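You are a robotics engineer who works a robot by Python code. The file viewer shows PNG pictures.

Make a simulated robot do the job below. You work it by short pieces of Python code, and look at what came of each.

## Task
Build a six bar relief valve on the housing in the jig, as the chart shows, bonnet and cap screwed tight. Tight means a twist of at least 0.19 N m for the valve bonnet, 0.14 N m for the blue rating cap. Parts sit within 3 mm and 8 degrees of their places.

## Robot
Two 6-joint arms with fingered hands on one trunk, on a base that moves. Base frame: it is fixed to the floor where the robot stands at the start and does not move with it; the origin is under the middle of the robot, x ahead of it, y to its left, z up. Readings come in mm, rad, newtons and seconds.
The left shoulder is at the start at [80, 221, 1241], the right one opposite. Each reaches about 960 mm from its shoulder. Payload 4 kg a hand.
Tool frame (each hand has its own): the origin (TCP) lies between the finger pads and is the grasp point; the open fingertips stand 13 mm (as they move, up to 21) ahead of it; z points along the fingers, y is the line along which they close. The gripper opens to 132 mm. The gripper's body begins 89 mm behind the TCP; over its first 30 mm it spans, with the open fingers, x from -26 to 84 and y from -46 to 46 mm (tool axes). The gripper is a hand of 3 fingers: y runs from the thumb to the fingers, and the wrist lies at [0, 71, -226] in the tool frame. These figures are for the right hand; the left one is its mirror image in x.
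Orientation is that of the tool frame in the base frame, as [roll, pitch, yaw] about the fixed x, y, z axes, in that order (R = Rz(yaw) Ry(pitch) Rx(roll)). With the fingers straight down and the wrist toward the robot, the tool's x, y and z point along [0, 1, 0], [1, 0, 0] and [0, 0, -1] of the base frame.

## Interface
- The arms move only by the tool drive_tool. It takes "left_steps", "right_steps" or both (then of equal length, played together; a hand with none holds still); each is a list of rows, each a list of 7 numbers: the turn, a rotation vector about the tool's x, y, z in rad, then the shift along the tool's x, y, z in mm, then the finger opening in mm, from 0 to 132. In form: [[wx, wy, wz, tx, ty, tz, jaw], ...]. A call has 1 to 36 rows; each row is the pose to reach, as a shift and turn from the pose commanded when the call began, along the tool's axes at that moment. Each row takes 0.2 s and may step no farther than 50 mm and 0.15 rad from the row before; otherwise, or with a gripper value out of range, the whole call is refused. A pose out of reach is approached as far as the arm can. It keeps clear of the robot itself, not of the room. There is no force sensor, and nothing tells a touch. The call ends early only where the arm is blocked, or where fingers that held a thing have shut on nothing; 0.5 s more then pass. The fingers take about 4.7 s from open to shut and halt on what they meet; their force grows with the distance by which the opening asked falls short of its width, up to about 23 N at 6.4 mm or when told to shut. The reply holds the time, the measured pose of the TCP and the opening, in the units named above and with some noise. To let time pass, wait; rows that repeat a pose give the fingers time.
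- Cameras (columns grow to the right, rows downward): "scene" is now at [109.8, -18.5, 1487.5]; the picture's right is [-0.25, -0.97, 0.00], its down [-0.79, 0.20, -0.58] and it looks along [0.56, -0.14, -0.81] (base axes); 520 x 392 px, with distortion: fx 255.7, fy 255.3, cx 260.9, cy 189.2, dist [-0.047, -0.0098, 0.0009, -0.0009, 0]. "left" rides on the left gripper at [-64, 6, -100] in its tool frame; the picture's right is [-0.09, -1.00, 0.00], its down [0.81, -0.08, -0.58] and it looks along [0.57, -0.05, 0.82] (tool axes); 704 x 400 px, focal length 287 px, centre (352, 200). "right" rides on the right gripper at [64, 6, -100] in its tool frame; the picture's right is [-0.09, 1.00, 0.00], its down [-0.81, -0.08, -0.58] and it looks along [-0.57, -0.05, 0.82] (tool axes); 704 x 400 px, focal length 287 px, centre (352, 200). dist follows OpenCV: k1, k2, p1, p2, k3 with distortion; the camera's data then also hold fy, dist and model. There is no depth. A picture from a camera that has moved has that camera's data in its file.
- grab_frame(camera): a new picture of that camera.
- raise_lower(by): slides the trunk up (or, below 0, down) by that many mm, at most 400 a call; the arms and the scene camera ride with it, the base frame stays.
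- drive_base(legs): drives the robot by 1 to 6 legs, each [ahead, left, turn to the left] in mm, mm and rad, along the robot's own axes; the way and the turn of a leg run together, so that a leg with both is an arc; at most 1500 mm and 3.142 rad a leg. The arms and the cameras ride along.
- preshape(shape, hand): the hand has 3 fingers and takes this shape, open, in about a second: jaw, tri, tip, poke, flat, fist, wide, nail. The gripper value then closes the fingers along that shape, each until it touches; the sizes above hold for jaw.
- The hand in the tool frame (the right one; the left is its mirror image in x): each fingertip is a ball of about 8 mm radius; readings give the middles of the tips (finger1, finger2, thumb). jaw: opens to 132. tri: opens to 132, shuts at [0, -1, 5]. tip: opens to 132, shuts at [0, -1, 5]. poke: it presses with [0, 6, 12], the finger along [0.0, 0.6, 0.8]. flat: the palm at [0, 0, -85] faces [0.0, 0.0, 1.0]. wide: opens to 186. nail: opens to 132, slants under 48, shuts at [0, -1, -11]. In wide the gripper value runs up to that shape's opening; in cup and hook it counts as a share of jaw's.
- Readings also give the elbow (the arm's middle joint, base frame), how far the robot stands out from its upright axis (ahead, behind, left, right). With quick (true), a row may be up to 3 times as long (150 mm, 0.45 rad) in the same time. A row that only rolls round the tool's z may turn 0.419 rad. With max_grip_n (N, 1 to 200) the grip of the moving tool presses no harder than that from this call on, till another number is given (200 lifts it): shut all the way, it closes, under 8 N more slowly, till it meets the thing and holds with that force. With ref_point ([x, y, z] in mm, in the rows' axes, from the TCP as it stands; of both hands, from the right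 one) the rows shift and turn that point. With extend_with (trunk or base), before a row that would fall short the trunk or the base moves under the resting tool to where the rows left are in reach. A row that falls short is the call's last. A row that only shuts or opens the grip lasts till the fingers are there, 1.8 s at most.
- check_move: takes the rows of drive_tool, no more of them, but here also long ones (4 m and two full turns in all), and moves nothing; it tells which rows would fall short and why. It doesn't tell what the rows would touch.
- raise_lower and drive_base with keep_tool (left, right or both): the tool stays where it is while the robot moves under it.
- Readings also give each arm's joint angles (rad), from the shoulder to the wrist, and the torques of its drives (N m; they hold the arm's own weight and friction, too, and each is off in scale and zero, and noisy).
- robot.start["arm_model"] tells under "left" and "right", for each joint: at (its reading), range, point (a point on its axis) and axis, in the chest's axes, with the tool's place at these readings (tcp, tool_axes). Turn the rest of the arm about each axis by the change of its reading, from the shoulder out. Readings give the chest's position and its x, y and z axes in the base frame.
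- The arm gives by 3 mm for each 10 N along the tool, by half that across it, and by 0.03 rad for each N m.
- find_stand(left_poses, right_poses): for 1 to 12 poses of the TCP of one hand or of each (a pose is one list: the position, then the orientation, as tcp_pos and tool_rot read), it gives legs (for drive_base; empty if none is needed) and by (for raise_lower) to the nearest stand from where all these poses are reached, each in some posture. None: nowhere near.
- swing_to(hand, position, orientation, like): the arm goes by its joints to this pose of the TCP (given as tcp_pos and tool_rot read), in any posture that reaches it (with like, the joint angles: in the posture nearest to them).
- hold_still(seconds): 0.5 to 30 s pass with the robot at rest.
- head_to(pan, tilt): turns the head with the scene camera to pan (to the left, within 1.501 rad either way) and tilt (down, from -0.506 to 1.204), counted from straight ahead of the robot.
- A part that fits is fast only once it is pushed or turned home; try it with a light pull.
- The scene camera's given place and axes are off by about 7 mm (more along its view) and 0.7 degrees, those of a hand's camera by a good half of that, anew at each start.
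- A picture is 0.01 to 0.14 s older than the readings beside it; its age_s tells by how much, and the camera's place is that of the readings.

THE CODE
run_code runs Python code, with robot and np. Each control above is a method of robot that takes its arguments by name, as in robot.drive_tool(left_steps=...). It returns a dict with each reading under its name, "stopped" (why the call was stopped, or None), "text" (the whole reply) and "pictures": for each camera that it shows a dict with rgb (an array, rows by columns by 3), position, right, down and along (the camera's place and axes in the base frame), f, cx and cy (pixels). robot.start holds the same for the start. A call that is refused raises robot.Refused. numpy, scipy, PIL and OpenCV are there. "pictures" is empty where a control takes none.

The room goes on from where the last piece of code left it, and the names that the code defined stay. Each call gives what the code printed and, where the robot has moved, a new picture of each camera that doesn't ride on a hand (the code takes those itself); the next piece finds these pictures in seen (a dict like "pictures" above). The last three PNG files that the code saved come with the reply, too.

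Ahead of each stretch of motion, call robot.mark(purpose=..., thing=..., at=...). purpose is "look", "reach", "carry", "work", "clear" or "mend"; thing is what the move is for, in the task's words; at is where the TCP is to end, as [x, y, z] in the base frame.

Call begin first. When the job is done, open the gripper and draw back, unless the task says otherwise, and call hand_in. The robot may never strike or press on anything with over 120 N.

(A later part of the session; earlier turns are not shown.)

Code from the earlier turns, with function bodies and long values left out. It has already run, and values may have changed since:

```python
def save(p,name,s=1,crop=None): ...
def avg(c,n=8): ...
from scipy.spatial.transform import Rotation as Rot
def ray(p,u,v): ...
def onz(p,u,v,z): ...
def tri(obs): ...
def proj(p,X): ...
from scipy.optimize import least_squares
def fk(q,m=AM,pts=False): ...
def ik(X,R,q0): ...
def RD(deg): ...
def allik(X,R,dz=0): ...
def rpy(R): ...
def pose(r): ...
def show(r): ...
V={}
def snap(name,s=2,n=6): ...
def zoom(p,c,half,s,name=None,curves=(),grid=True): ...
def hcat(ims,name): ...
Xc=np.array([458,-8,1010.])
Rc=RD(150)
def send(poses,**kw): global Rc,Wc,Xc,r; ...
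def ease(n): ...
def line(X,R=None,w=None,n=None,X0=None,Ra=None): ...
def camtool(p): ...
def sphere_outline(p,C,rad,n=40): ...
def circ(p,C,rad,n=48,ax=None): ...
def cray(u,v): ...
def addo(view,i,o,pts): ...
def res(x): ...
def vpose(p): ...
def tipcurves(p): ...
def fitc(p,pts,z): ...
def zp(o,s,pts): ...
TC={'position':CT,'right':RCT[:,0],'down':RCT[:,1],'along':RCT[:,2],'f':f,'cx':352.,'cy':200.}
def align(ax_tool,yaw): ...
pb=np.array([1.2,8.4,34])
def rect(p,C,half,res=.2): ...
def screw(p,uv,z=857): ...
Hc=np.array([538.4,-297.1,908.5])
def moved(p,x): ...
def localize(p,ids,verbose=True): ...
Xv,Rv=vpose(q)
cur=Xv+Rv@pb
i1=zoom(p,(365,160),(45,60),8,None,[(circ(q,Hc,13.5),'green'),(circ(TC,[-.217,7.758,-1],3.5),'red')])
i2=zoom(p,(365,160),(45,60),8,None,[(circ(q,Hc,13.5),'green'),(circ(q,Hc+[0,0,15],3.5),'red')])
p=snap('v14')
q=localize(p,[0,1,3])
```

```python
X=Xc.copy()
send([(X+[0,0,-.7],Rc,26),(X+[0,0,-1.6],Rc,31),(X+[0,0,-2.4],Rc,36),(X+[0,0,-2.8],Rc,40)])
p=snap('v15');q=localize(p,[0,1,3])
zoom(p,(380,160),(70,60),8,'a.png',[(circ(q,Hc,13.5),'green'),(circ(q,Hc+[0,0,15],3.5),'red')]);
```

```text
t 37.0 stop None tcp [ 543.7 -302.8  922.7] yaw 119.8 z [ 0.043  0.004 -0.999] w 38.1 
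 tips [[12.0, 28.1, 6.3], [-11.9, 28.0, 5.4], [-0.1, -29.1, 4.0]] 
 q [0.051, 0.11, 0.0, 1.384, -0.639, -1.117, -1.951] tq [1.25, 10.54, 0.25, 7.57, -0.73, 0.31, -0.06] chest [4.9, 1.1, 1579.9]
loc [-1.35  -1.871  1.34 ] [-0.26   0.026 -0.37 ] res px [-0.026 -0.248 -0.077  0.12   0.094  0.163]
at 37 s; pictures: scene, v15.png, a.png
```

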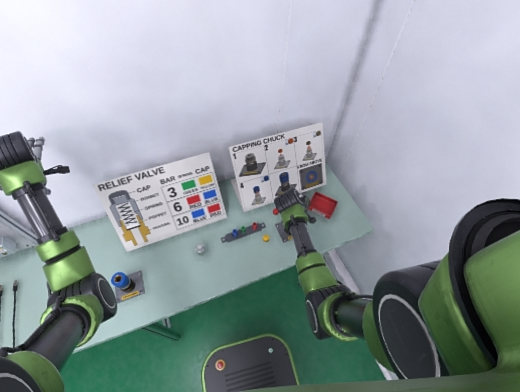

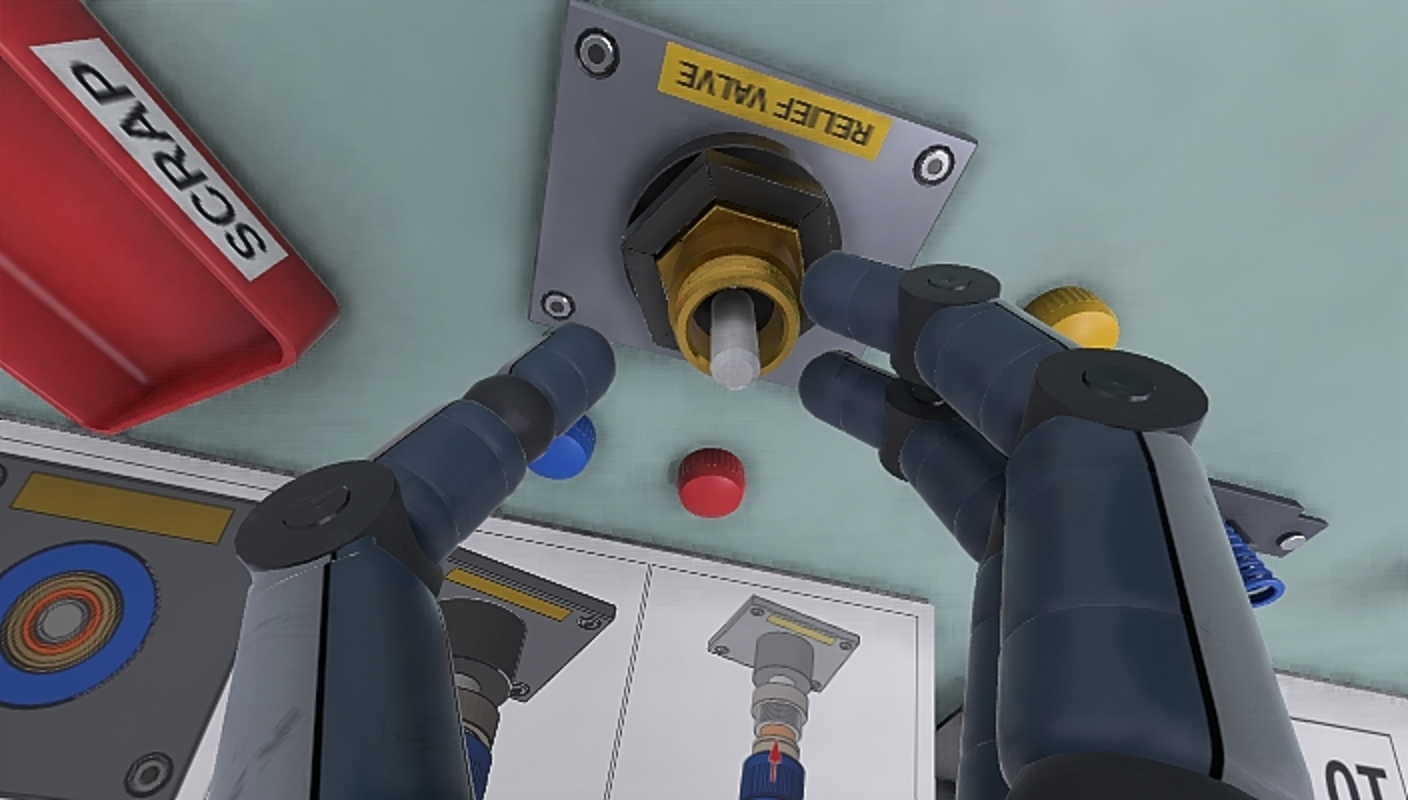

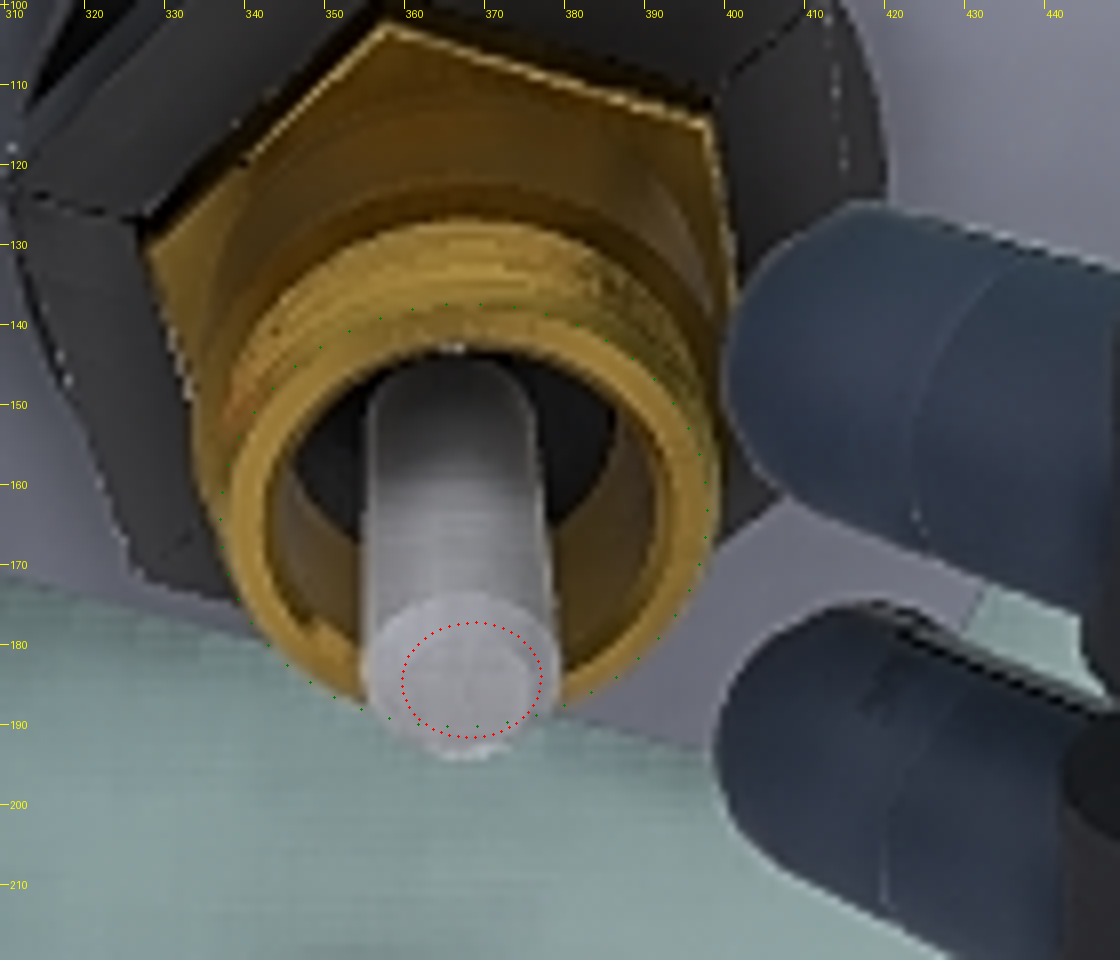

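```python
from scipy.interpolate import CubicSpline,PchipInterpolator
from scipy.spatial.transform import Slerp
sp,e=tri([(V['v1'],75.8,26.8),(V['v7'],67,177.3)]);print(sp,e)
def arc_to(X,R,w,zc,n,up=.3,dn=.3,a=.12,b=.0):
    """flowing hop: rise to zc, travel, sink to X; travel runs from share a to 1-b"""
    X=np.array(X,float);rv=Rot.from_matrix(R@Rc.T).as_rotvec();out=[]
    sm=lambda t:(lambda u:u*u*(3-2*u))(np.clip(t,0,1))
    for t in np.arange(1,n+1)/n:
        s=sm((t-a)/(1-a-b));z=Xc[2]+(zc-Xc[2])*sm(t/up)+(X[2]-zc)*sm((t-1+dn)/dn)
        out.append((np.r_[(Xc+(X-Xc)*s)[:2],z],Rot.from_rotvec(rv*s).as_matrix()@Rc,w))
    return out
Rs=RD(140);goal=np.r_[sp[:2],922]-Rs@np.array([0,2.6,0])-np.array([-1.5,-1.7,-1])
robot.mark(purpose="reach",thing="red spring",at=goal.tolist())
send(arc_to(goal,Rs,34,952,14,up=.3,dn=.5,a=.2))
p=snap('v16');Xv,Rv=vpose(p);print(Xv-Xc,Rv.T@(sp-Xv))
hcat([zoom(p,(357,140),(40,45),9,None,[(circ(p,sp,9),'green')]),zoom(V['v7'],(90,160),(50,40),8)],'a.png')
```

```text
[ 578.419 -151.836  891.099] [np.float64(0.6041978518874309), np.float64(0.604197851887573)]
t 40.3 stop None tcp [ 580.5 -150.7  923.2] yaw 139.9 z [-0.001  0.001 -1.   ] w 33.1 
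 tips [[12.0, 24.4, 5.2], [-11.4, 24.0, 6.1], [0.5, -27.1, 4.2]] 
 q [-0.253, 0.232, 0.0, 1.23, -0.628, -1.098, -1.998] tq [0.77, 13.22, 0.36, 7.35, -0.72, 0.39, 0.0] chest [5.1, 1.5, 1579.9]
[-1.814 -0.932 -3.43 ] [ 0.385  1.803 28.475]
at 40 s; pictures: scene, v16.png, a.png
```

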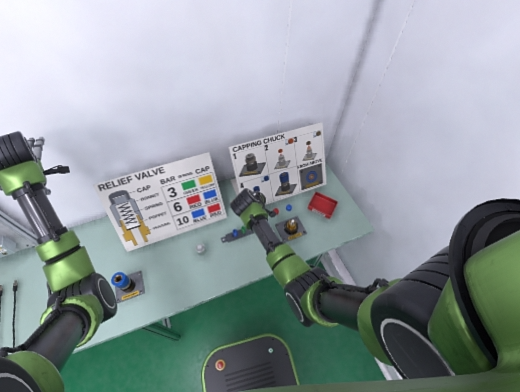

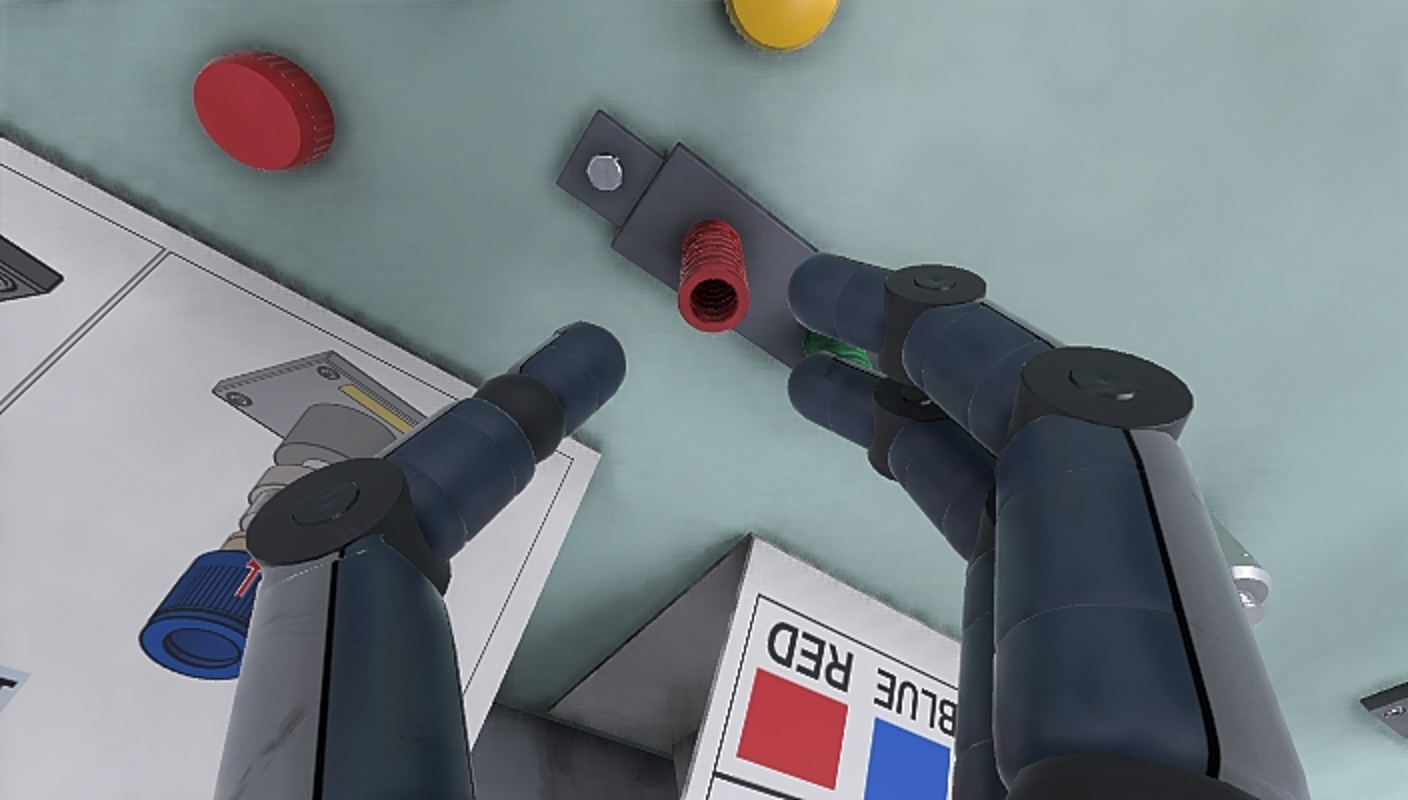

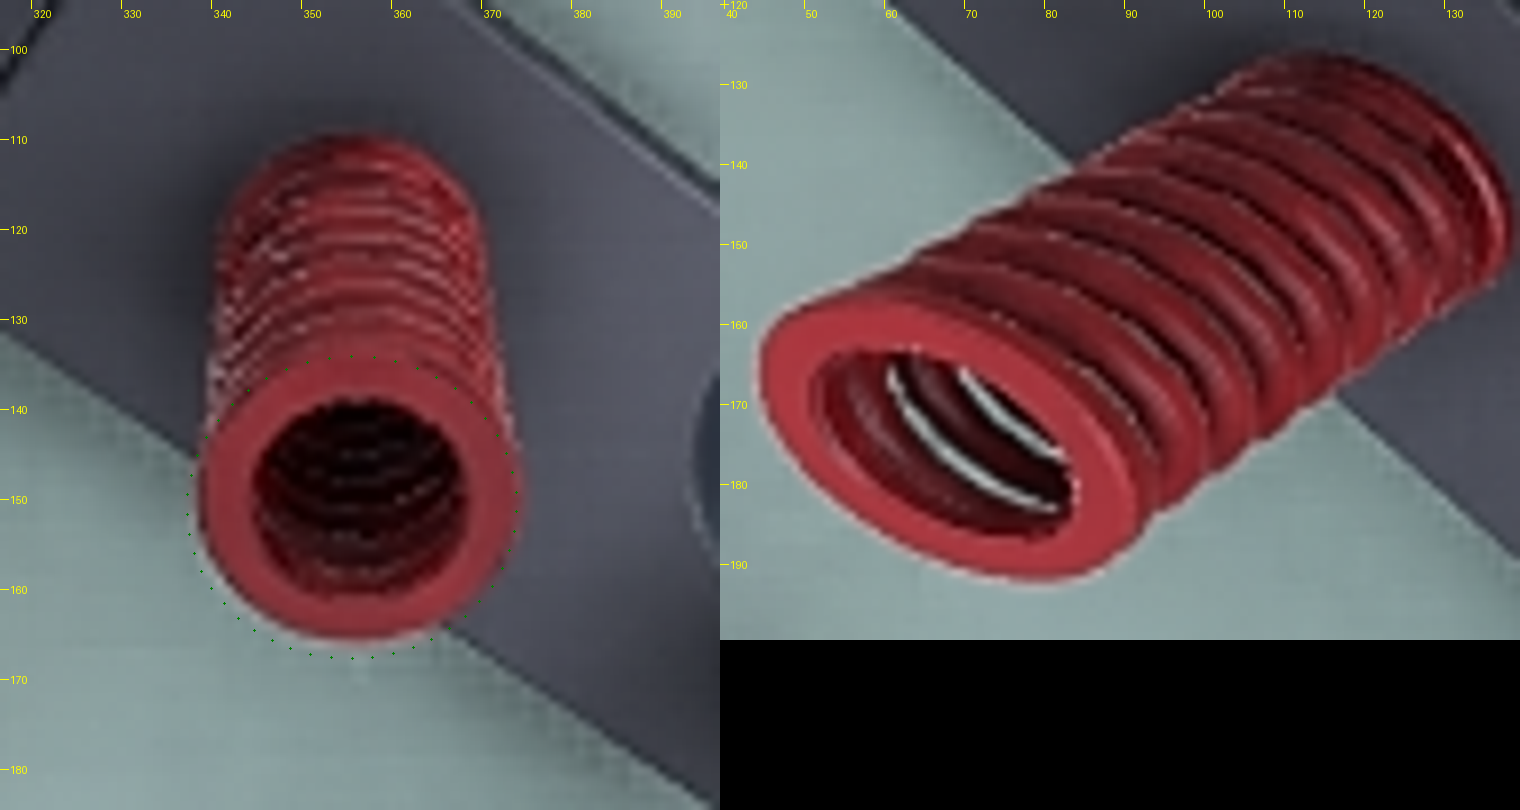

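```python
p=V['v16']
so=zp((317,95),9,[(197,500),(220,578),(280,625),(358,641),(440,622),(500,570),(523,495)])
si=zp((317,95),9,[(252,498),(285,428),(358,398),(440,428),(469,498),(435,572),(358,601),(282,570)])
sb=zp((317,95),9,[(222,222),(255,172),(300,143),(352,132),(410,142),(455,178),(480,225)])
for z in (889,891,893):print(z,fitc(p,so,z),fitc(p,si,z))
for z in (853,855,857,859):print(z,fitc(p,sb,z))
sp,e=tri([(V['v1'],75.8,26.8),(V['v7'],67.8,174.6),(p,356.5,149.8)]);print(sp,e)
print(tri([(V['v7'],51.5,77.5),(p,302,86.5)]),tri([(V['v7'],57,117),(p,305.5,122)]))
spc=np.r_[fitc(p,si,sp[2])[0][:2],sp[2]]
Xv,Rv=vpose(p)
goal=Xc+(spc-[0,0,3.5]-Rv@np.array([0,2.5,0])-Xv)
robot.mark(purpose="reach",thing="red spring",at=goal.tolist())
send(line(goal,w=28,n=6))
p=snap('v17');Xv,Rv=vpose(p);print(Xv-Xc,Rv.T@(spc-Xv))
zoom(p,(357,165),(70,55),9,'a.png',[(circ(p,spc,8.8),'green')]);
```

```text
889 (array([ 578.165, -151.509,    9.063]), np.float64(0.16352037908363748)) (array([ 578.285, -151.255,    6.058]), np.float64(0.07217770879473573))
891 (array([ 577.519, -152.195,    8.924]), np.float64(0.16102388473001028)) (array([ 577.638, -151.945,    5.966]), np.float64(0.07107575891219398))
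893 (array([ 576.874, -152.88 ,    8.786]), np.float64(0.15852739037126717)) (array([ 576.991, -152.634,    5.873]), np.float64(0.06997380902402206))
853 (array([ 578.311, -151.401,    9.012]), np.float64(0.13135027370863916))
855 (array([ 577.803, -151.94 ,    8.904]), np.float64(0.12977721670780795))
857 (array([ 577.295, -152.479,    8.796]), np.float64(0.12820415969834542))
859 (array([ 576.787, -153.018,    8.688]), np.float64(0.12663110272625566))
[ 578.083 -152.17   890.518] [np.float64(0.5805307493482942), np.float64(0.7948918659734618), np.float64(0.4683382232908298)]
(array([ 582.495, -188.488,  857.577]), [np.float64(0.3514870922642428), np.float64(0.3514870922643045)]) (array([ 596.728, -174.176,  857.336]), [np.float64(0.062108215451781315), np.float64(0.06210821545170616)])
t 41.9 stop None tcp [ 582.7 -151.5  888.9] yaw 139.9 z [-0.001  0.002 -1.   ] w 29.0 
 tips [[12.3, 21.5, 5.0], [-11.1, 21.6, 4.5], [-0.3, -23.3, 4.0]] 
 q [-0.25, 0.26, 0.0, 1.091, -0.665, -1.007, -1.923] tq [1.42, 12.85, -0.02, 7.17, -0.74, 0.39, 0.03] chest [5.2, 1.6, 1579.9]
[-1.599 -0.831 -4.198] [ 0.212  2.612 -4.265]
at 42 s; pictures: scene, v17.png, a.png
```

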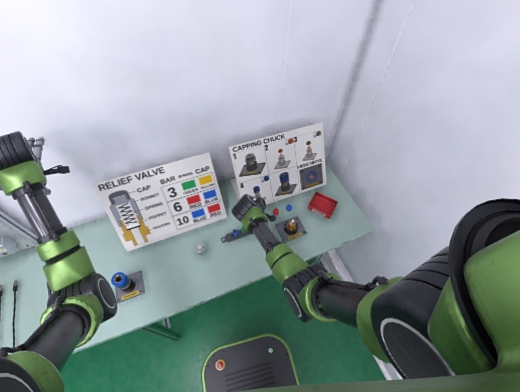

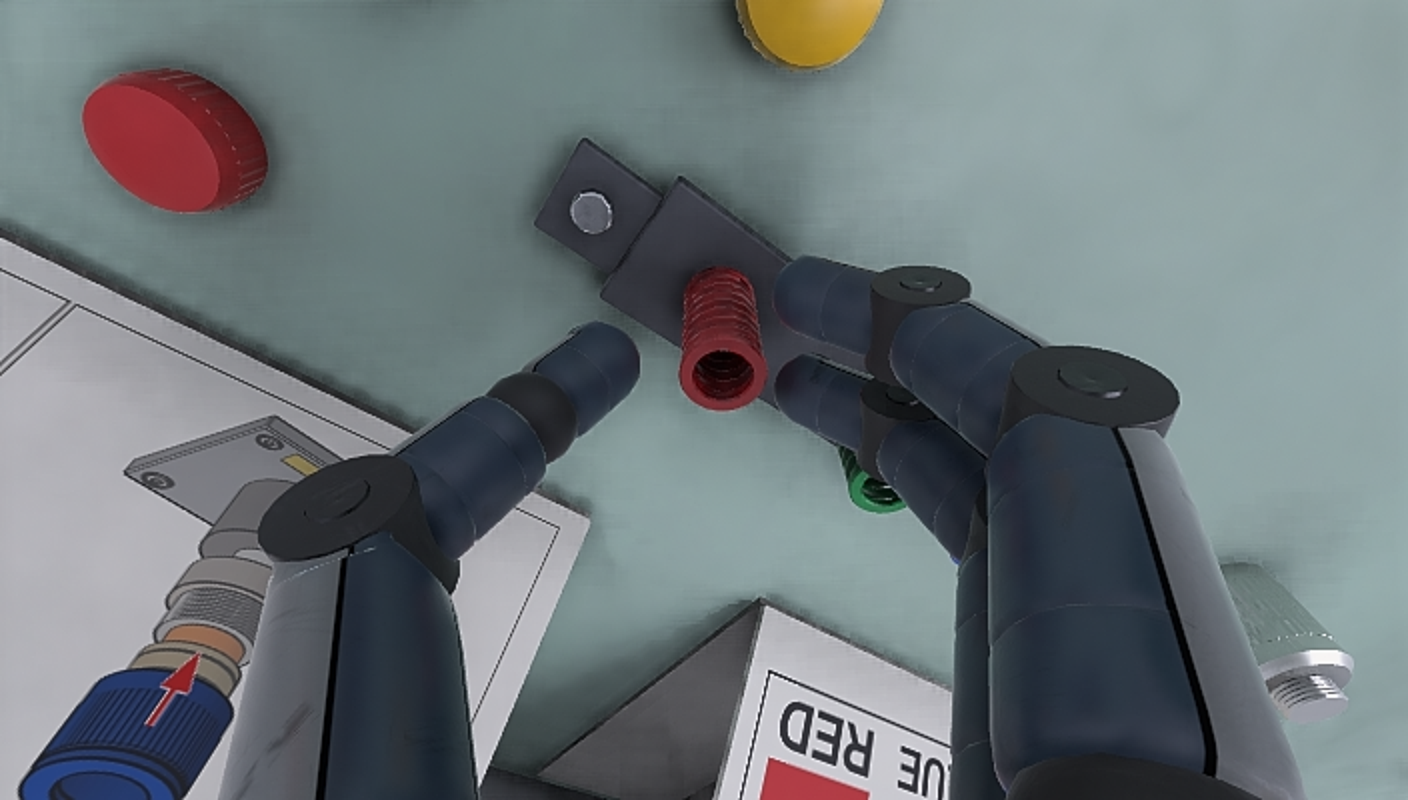

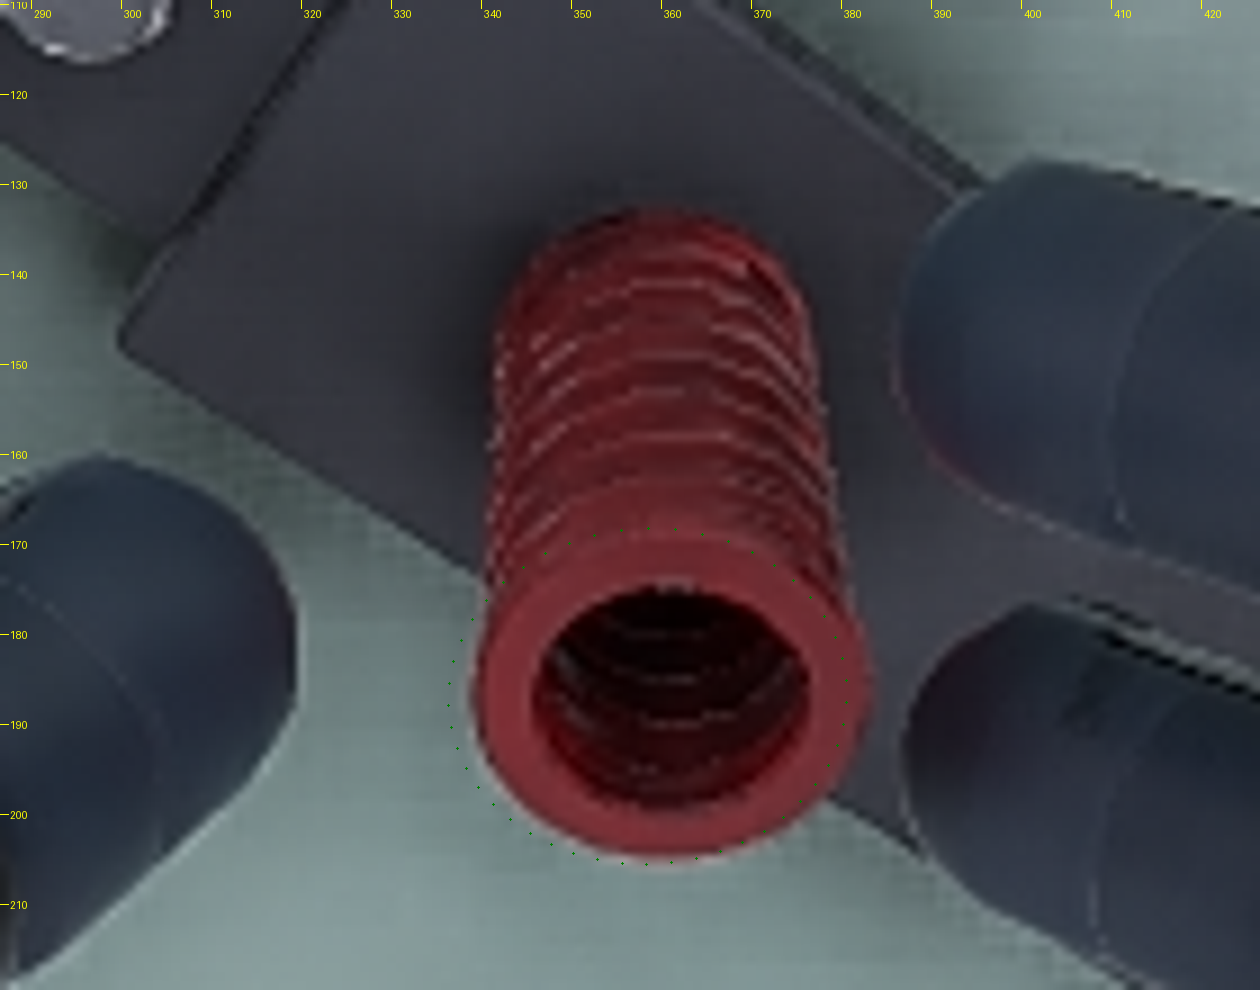

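```python
so17=zp((287,110),9,[(472,695),(495,775),(560,835),(665,860),(770,835),(845,772),(874,690)])
si17=zp((287,110),9,[(530,700),(570,625),(668,588),(770,620),(813,695),(775,775),(668,812),(565,775)])
sb17=zp((287,110),9,[(497,345),(530,265),(590,222),(655,208),(720,222),(780,268),(812,340)])
for z in (-5,-4,-3,-2):print(z,fitc(TC,so17,z),fitc(TC,si17,z),fitc(TC,sb17,z+35))
send([(Xc,Rc,0)]*2,max_grip_n=4)
p=snap('v18')
zoom(p,(357,165),(70,55),9,'a.png',[(so17,'green'),(sb17,'green')]);
```

```text
-5 (array([0.909, 3.691, 8.798]), np.float64(0.0863352385927243)) (array([0.6  , 3.675, 6.011]), np.float64(0.2064506111387896)) (array([0.642, 3.582, 8.664]), np.float64(0.08420447882971871))
-4 (array([0.27 , 3.669, 8.89 ]), np.float64(0.08724022167525192)) (array([-0.042,  3.652,  6.074]), np.float64(0.20861466454423372)) (array([0.173, 3.565, 8.73 ]), np.float64(0.08485021724926156))
-3 (array([-0.369,  3.647,  8.982]), np.float64(0.08814520368233936)) (array([-0.685,  3.63 ,  6.137]), np.float64(0.21077871885847266)) (array([-0.297,  3.548,  8.796]), np.float64(0.08549595738553073))
-2 (array([-1.009,  3.625,  9.074]), np.float64(0.08905018287201649)) (array([-1.328,  3.608,  6.2  ]), np.float64(0.21294276784648858)) (array([-0.767,  3.531,  8.863]), np.float64(0.08614169721740339))
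t 43.5 stop None tcp [ 582.7 -151.5  888.7] yaw 139.9 z [-0.001  0.002 -1.   ] w 10.3 
 tips [[12.5, 12.1, 5.0], [-12.7, 11.7, 4.8], [-0.4, -14.1, 3.9]] 
 q [-0.25, 0.26, 0.0, 1.091, -0.665, -1.007, -1.923] tq [1.24, 12.97, -0.41, 8.0, -0.73, 0.18, 0.0] chest [4.8, 1.1, 1580.6]
at 44 s; pictures: scene, v18.png, a.png
```

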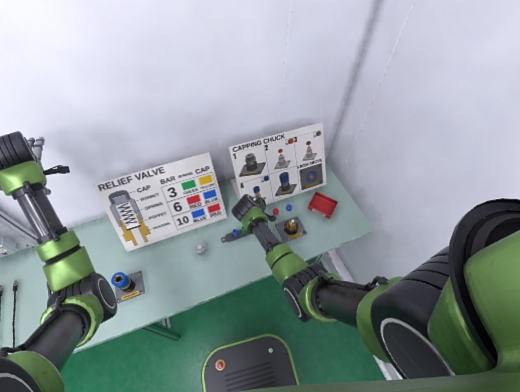

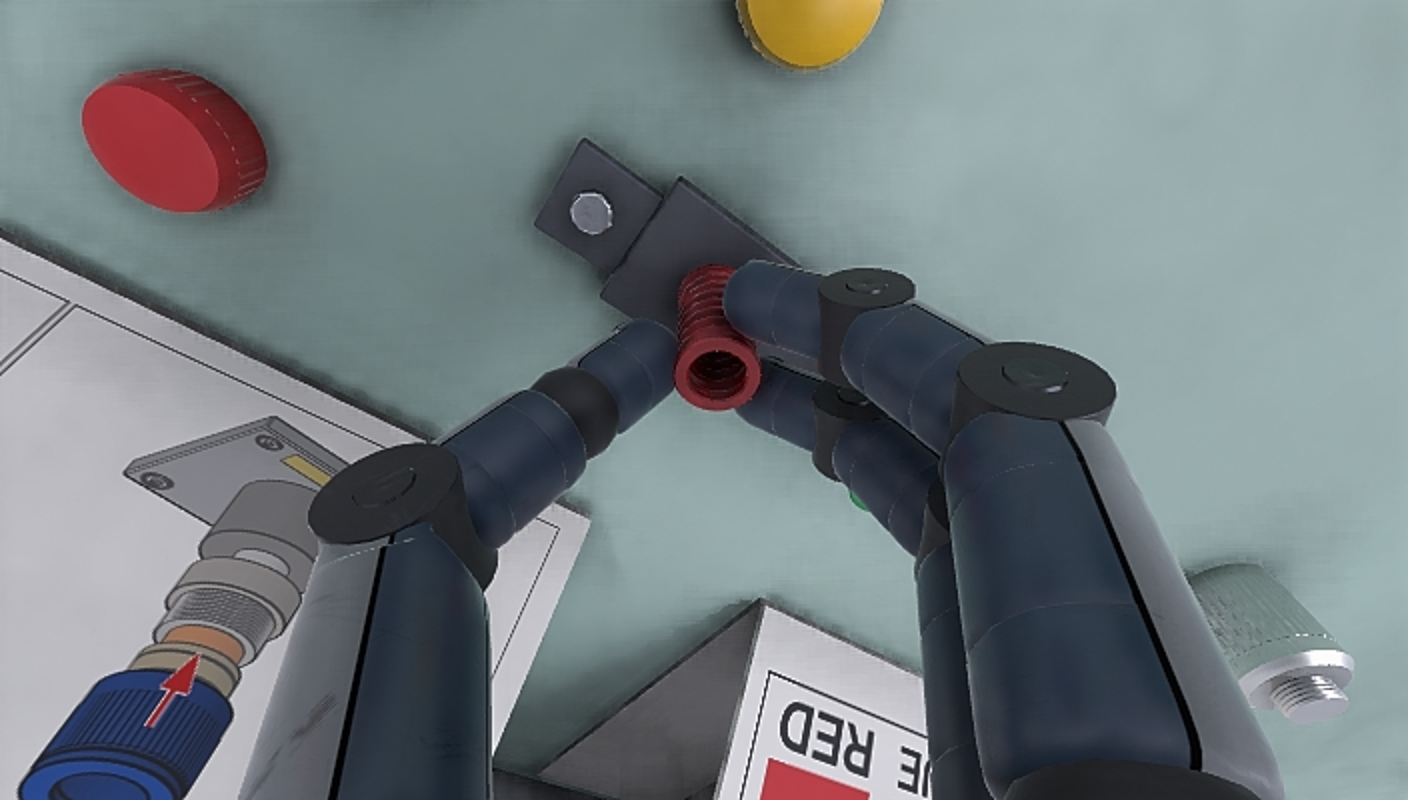

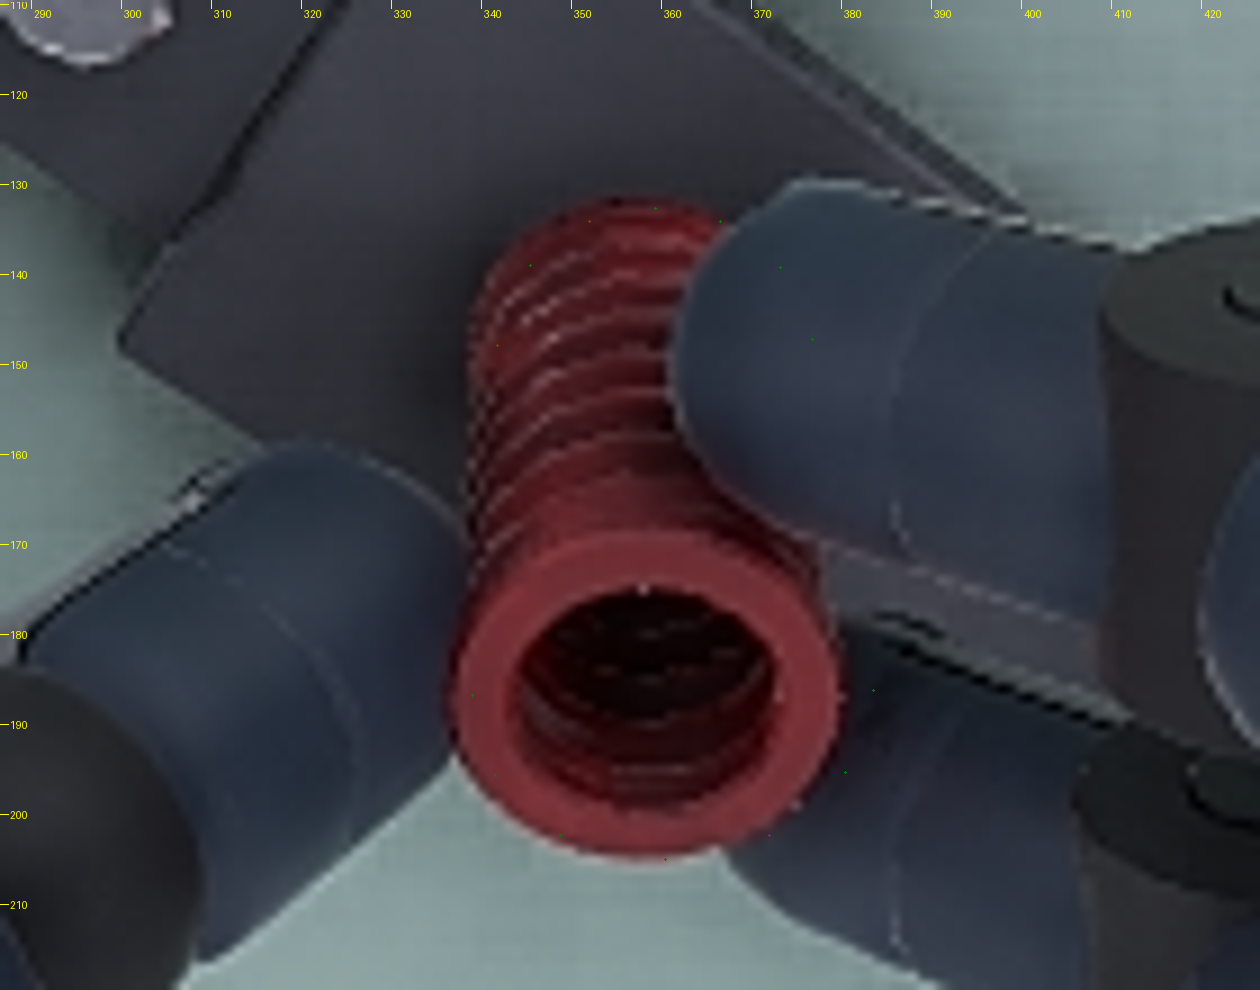

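```python
sbt=np.array([.6,2.2,31.3]);Rs=RD(125)
goal=np.r_[Hc[:2],931.5]-Rs@sbt-np.array([-2.6,-.8,-1.2])
robot.mark(purpose="carry",thing="red spring",at=goal.tolist())
send(arc_to(goal,Rs,0,972,18,up=.65,dn=.3,a=.22,b=.05))
p=snap('v19');q=localize(p,[0,1,3]);Xv,Rv=vpose(q);print(Xv-Xc,Xv+Rv@sbt-Hc,Rv[:,2])
zoom(p,(357,150),(70,60),9,'a.png',[(circ(q,Hc,13.5),'green'),(circ(q,Hc+[0,0,15.8],3.5),'cyan')]);
```

```text
t 47.6 stop None tcp [ 542.2 -297.5  964.2] yaw 125.0 z [-0.002 -0.003 -1.   ] w 9.3 
 tips [[12.5, 12.1, 5.0], [-12.7, 11.7, 4.8], [-0.4, -14.1, 3.9]] 
 q [0.044, 0.103, 0.0, 1.517, -0.581, -1.21, -2.135] tq [1.88, 9.67, 0.39, 8.2, -0.74, 0.39, 0.0] chest [4.5, 0.7, 1580.6]
loc [0.045 1.498 0.28 ] [ 0.385 -0.036 -0.763] res px [ 0.128 -0.143 -0.065  0.173 -0.046  0.009]
[-2.312 -0.494 -1.436] [ 0.158  0.106 22.762] [-0.004 -0.006 -1.   ]
at 48 s; pictures: scene, v19.png, a.png
```

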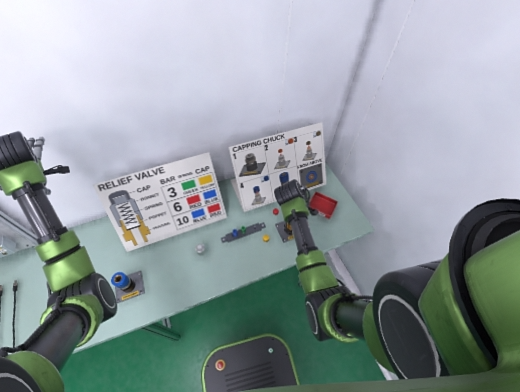

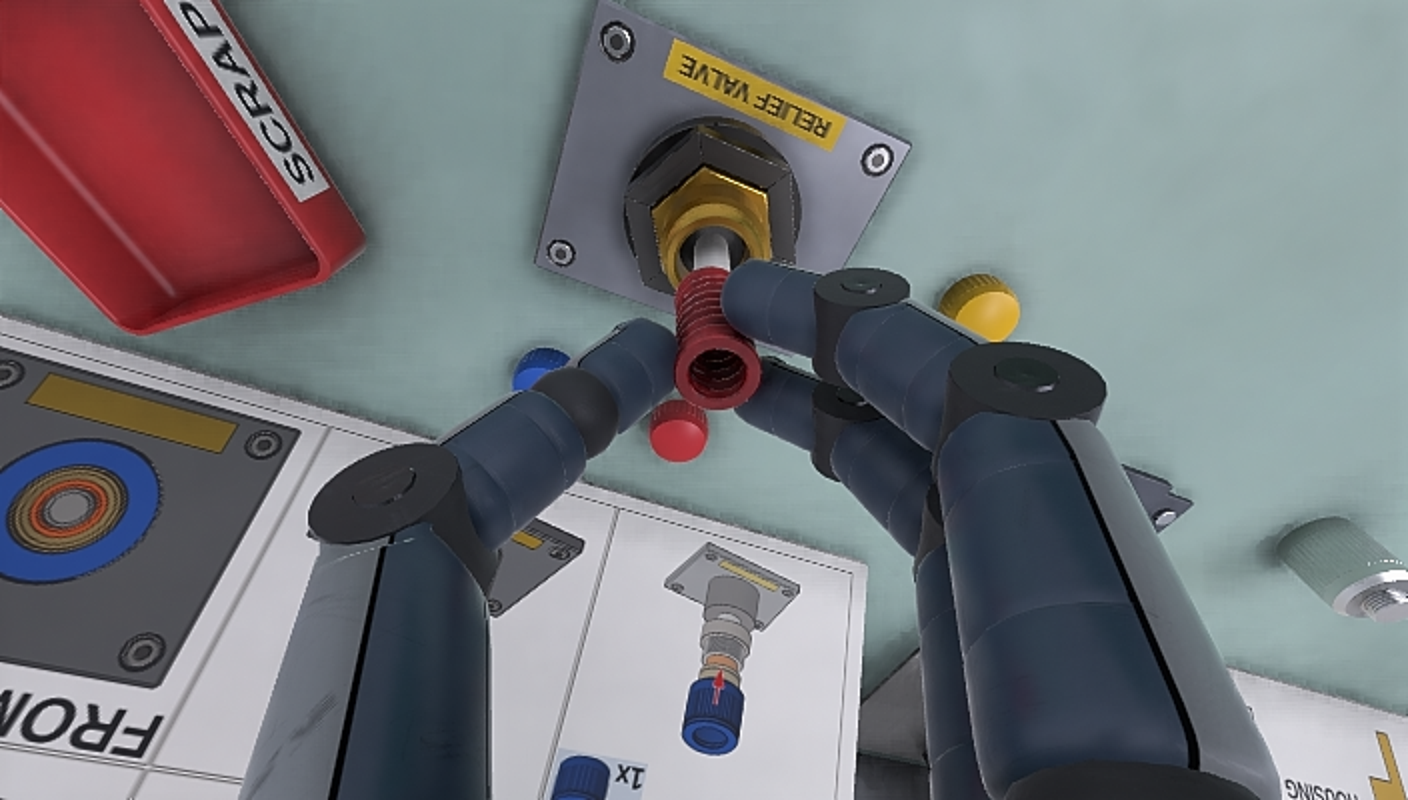

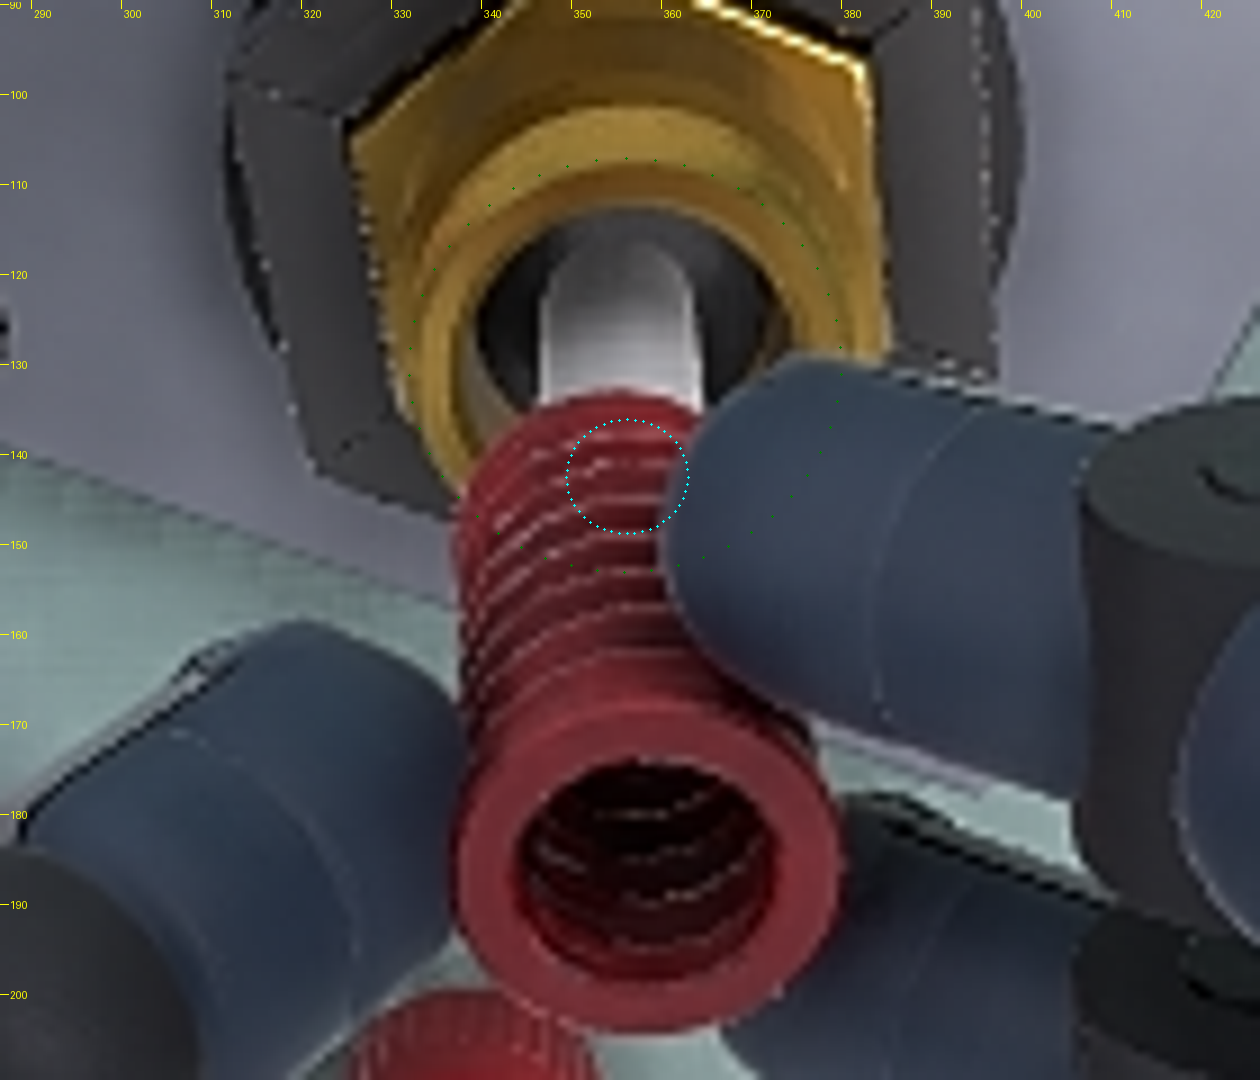

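```python
def fitr(p,pts,z,rad):
    Q=np.array([onz(p,u,v,z)[:2] for u,v in pts]);c0=fitc(p,pts,z)[0][:2]
    return np.r_[least_squares(lambda x:np.linalg.norm(Q-x,axis=1)-rad,c0).x,z]
so=zp((287,90),9,[(449,870),(470,950),(540,1010),(645,1034),(750,1008),(818,945),(844,862)])
sb=zp((287,90),9,[(451,545),(465,485),(500,440),(545,405),(615,387),(690,405)])
top=fitr(TC,so,-3.8,8.9);sbt=fitr(TC,sb,31.2,8.75);print(top,sbt)
q15=localize(V['v15'],[0,1,3]);stem=onz(q15,310+464/8-.5,100+686/8-.5,924.3);print(stem-Hc)
stem=np.r_[(stem[:2]*.7+Hc[:2]*.3),924.3]
cur=Xv+Rv@sbt;print(cur-stem)
ax=Rv@(sbt-top);ax/=np.linalg.norm(ax);dR=Rot.from_rotvec(np.cross(ax,[0,0,-1])).as_matrix();print(ax)
goal=Xc+(stem-[0,0,5]-(Xv+dR@Rv@sbt))
robot.mark(purpose="carry",thing="red spring",at=goal.tolist())
z0=Xc[2]
P=[(np.r_[goal[:2],z0+(goal[2]-z0)*s],dR@Rc,0) for s in ease(7)]
send(P)
p=snap('v20');q=localize(p,[0,1,3]);Xv,Rv=vpose(q);print(Xv-Xc,Xv+Rv@sbt-stem,Rv@(sbt-top))
zoom(p,(357,150),(70,60),9,'a.png',[(circ(q,Hc,13.5),'green'),(so,'cyan'),(sb,'cyan')]);
```

```text
[ 0.592  2.533 -3.8  ] [ 0.257  1.32  31.2  ]
loc [-1.35  -1.871  1.34 ] [-0.26   0.026 -0.37 ] res px [-0.026 -0.248 -0.077  0.12   0.094  0.163]
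[-0.072 -0.505 15.8  ]
[ 0.994 -0.063  7.062]
[ 0.024 -0.029 -0.999]
t 49.3 stop None tcp [ 542.6 -297.8  951.5] yaw 125.1 z [-0.023  0.027 -0.999] w 10.2 
 tips [[12.9, 11.4, 5.6], [-12.7, 11.7, 4.8], [-0.4, -14.1, 3.9]] 
 q [0.061, 0.12, 0.0, 1.468, -0.546, -1.192, -2.142] tq [0.77, 11.07, 0.08, 8.06, -0.76, 0.49, -0.02] chest [4.4, 0.6, 1580.6]
loc [-0.803  1.263  0.936] [ 0.414  0.239 -0.568] res px [-0.003 -0.065  0.059  0.165 -0.017 -0.086]
[-1.68  -0.333 -1.175] [ 0.732  0.274 -4.738] [  0.113   0.127 -35.023]
at 49 s; pictures: scene, v20.png, a.png
```

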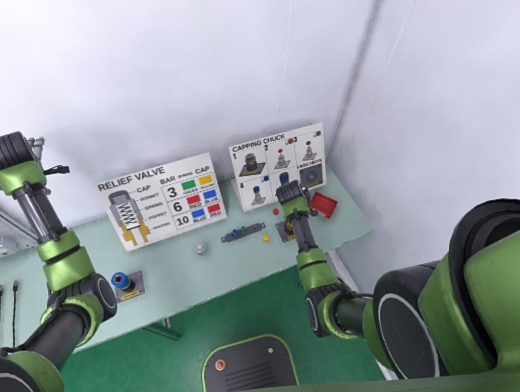

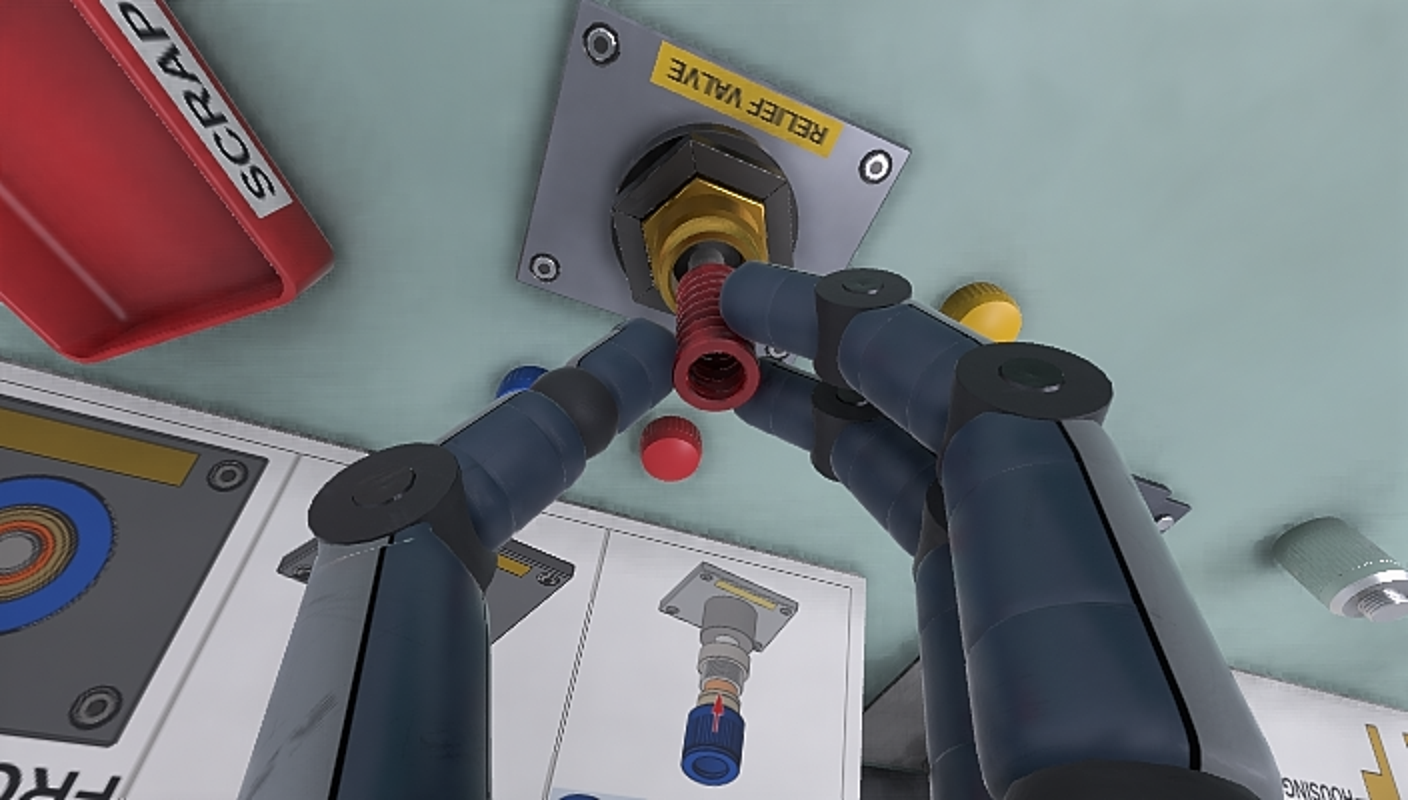

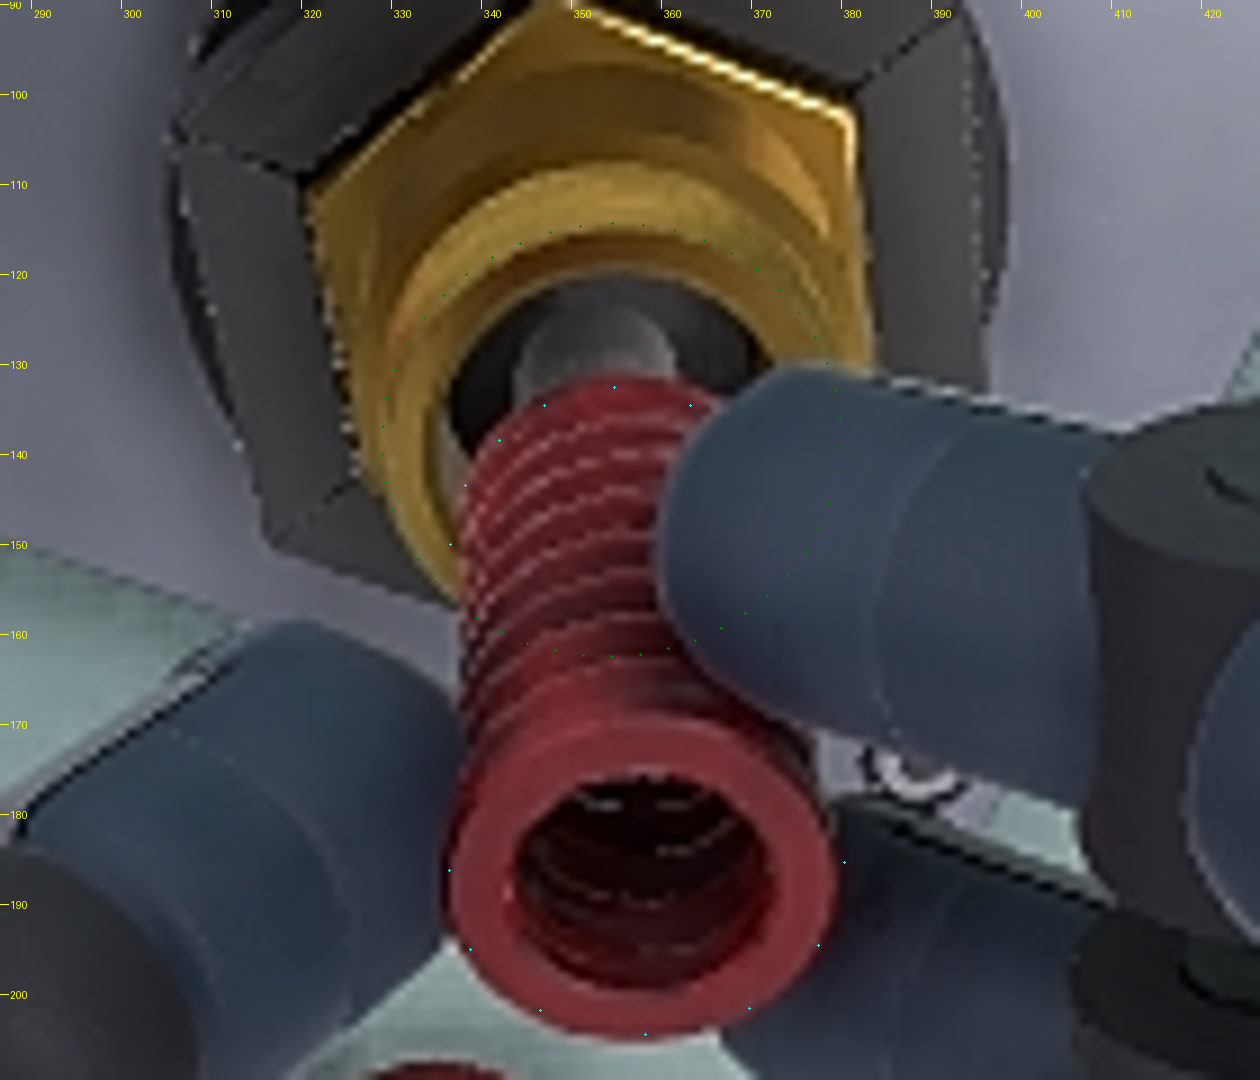

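```python
goal=Xc+[-.7,-.1,-22.3]
robot.mark(purpose="carry",thing="red spring",at=goal.tolist())
z0=Xc[2];send([(np.r_[goal[:2],z0+(goal[2]-z0)*s],Rc,0) for s in ease(8)])
p=snap('v21');q=localize(p,[0,1,3]);Xv,Rv=vpose(q);print(Xv-Xc,Xv+Rv@sbt-Hc,Rv@(sbt-top))
zoom(p,(357,150),(70,60),9,'a.png',[(circ(q,Hc,13.5),'green'),(so,'cyan'),(sb,'cyan')]);
```

```text
t 51.2 stop None tcp [ 542.6 -299.2  929.4] yaw 125.1 z [-0.025  0.026 -0.999] w 9.7 
 tips [[12.4, 11.7, 4.9], [-12.7, 11.7, 4.8], [-0.4, -14.1, 3.9]] 
 q [0.063, 0.126, 0.0, 1.398, -0.56, -1.136, -2.107] tq [1.61, 10.53, 0.07, 7.52, -0.58, 0.41, -0.03] chest [4.4, 0.7, 1580.7]
loc [-1.105  0.057  0.646] [ 0.021  0.109 -0.111] res px [ 0.036 -0.061 -0.006  0.017 -0.024  0.047]
[-1.629 -1.036 -0.486] [  0.071  -0.871 -10.55 ] [  0.156   0.14  -35.022]
at 51 s; pictures: scene, v21.png, a.png
```

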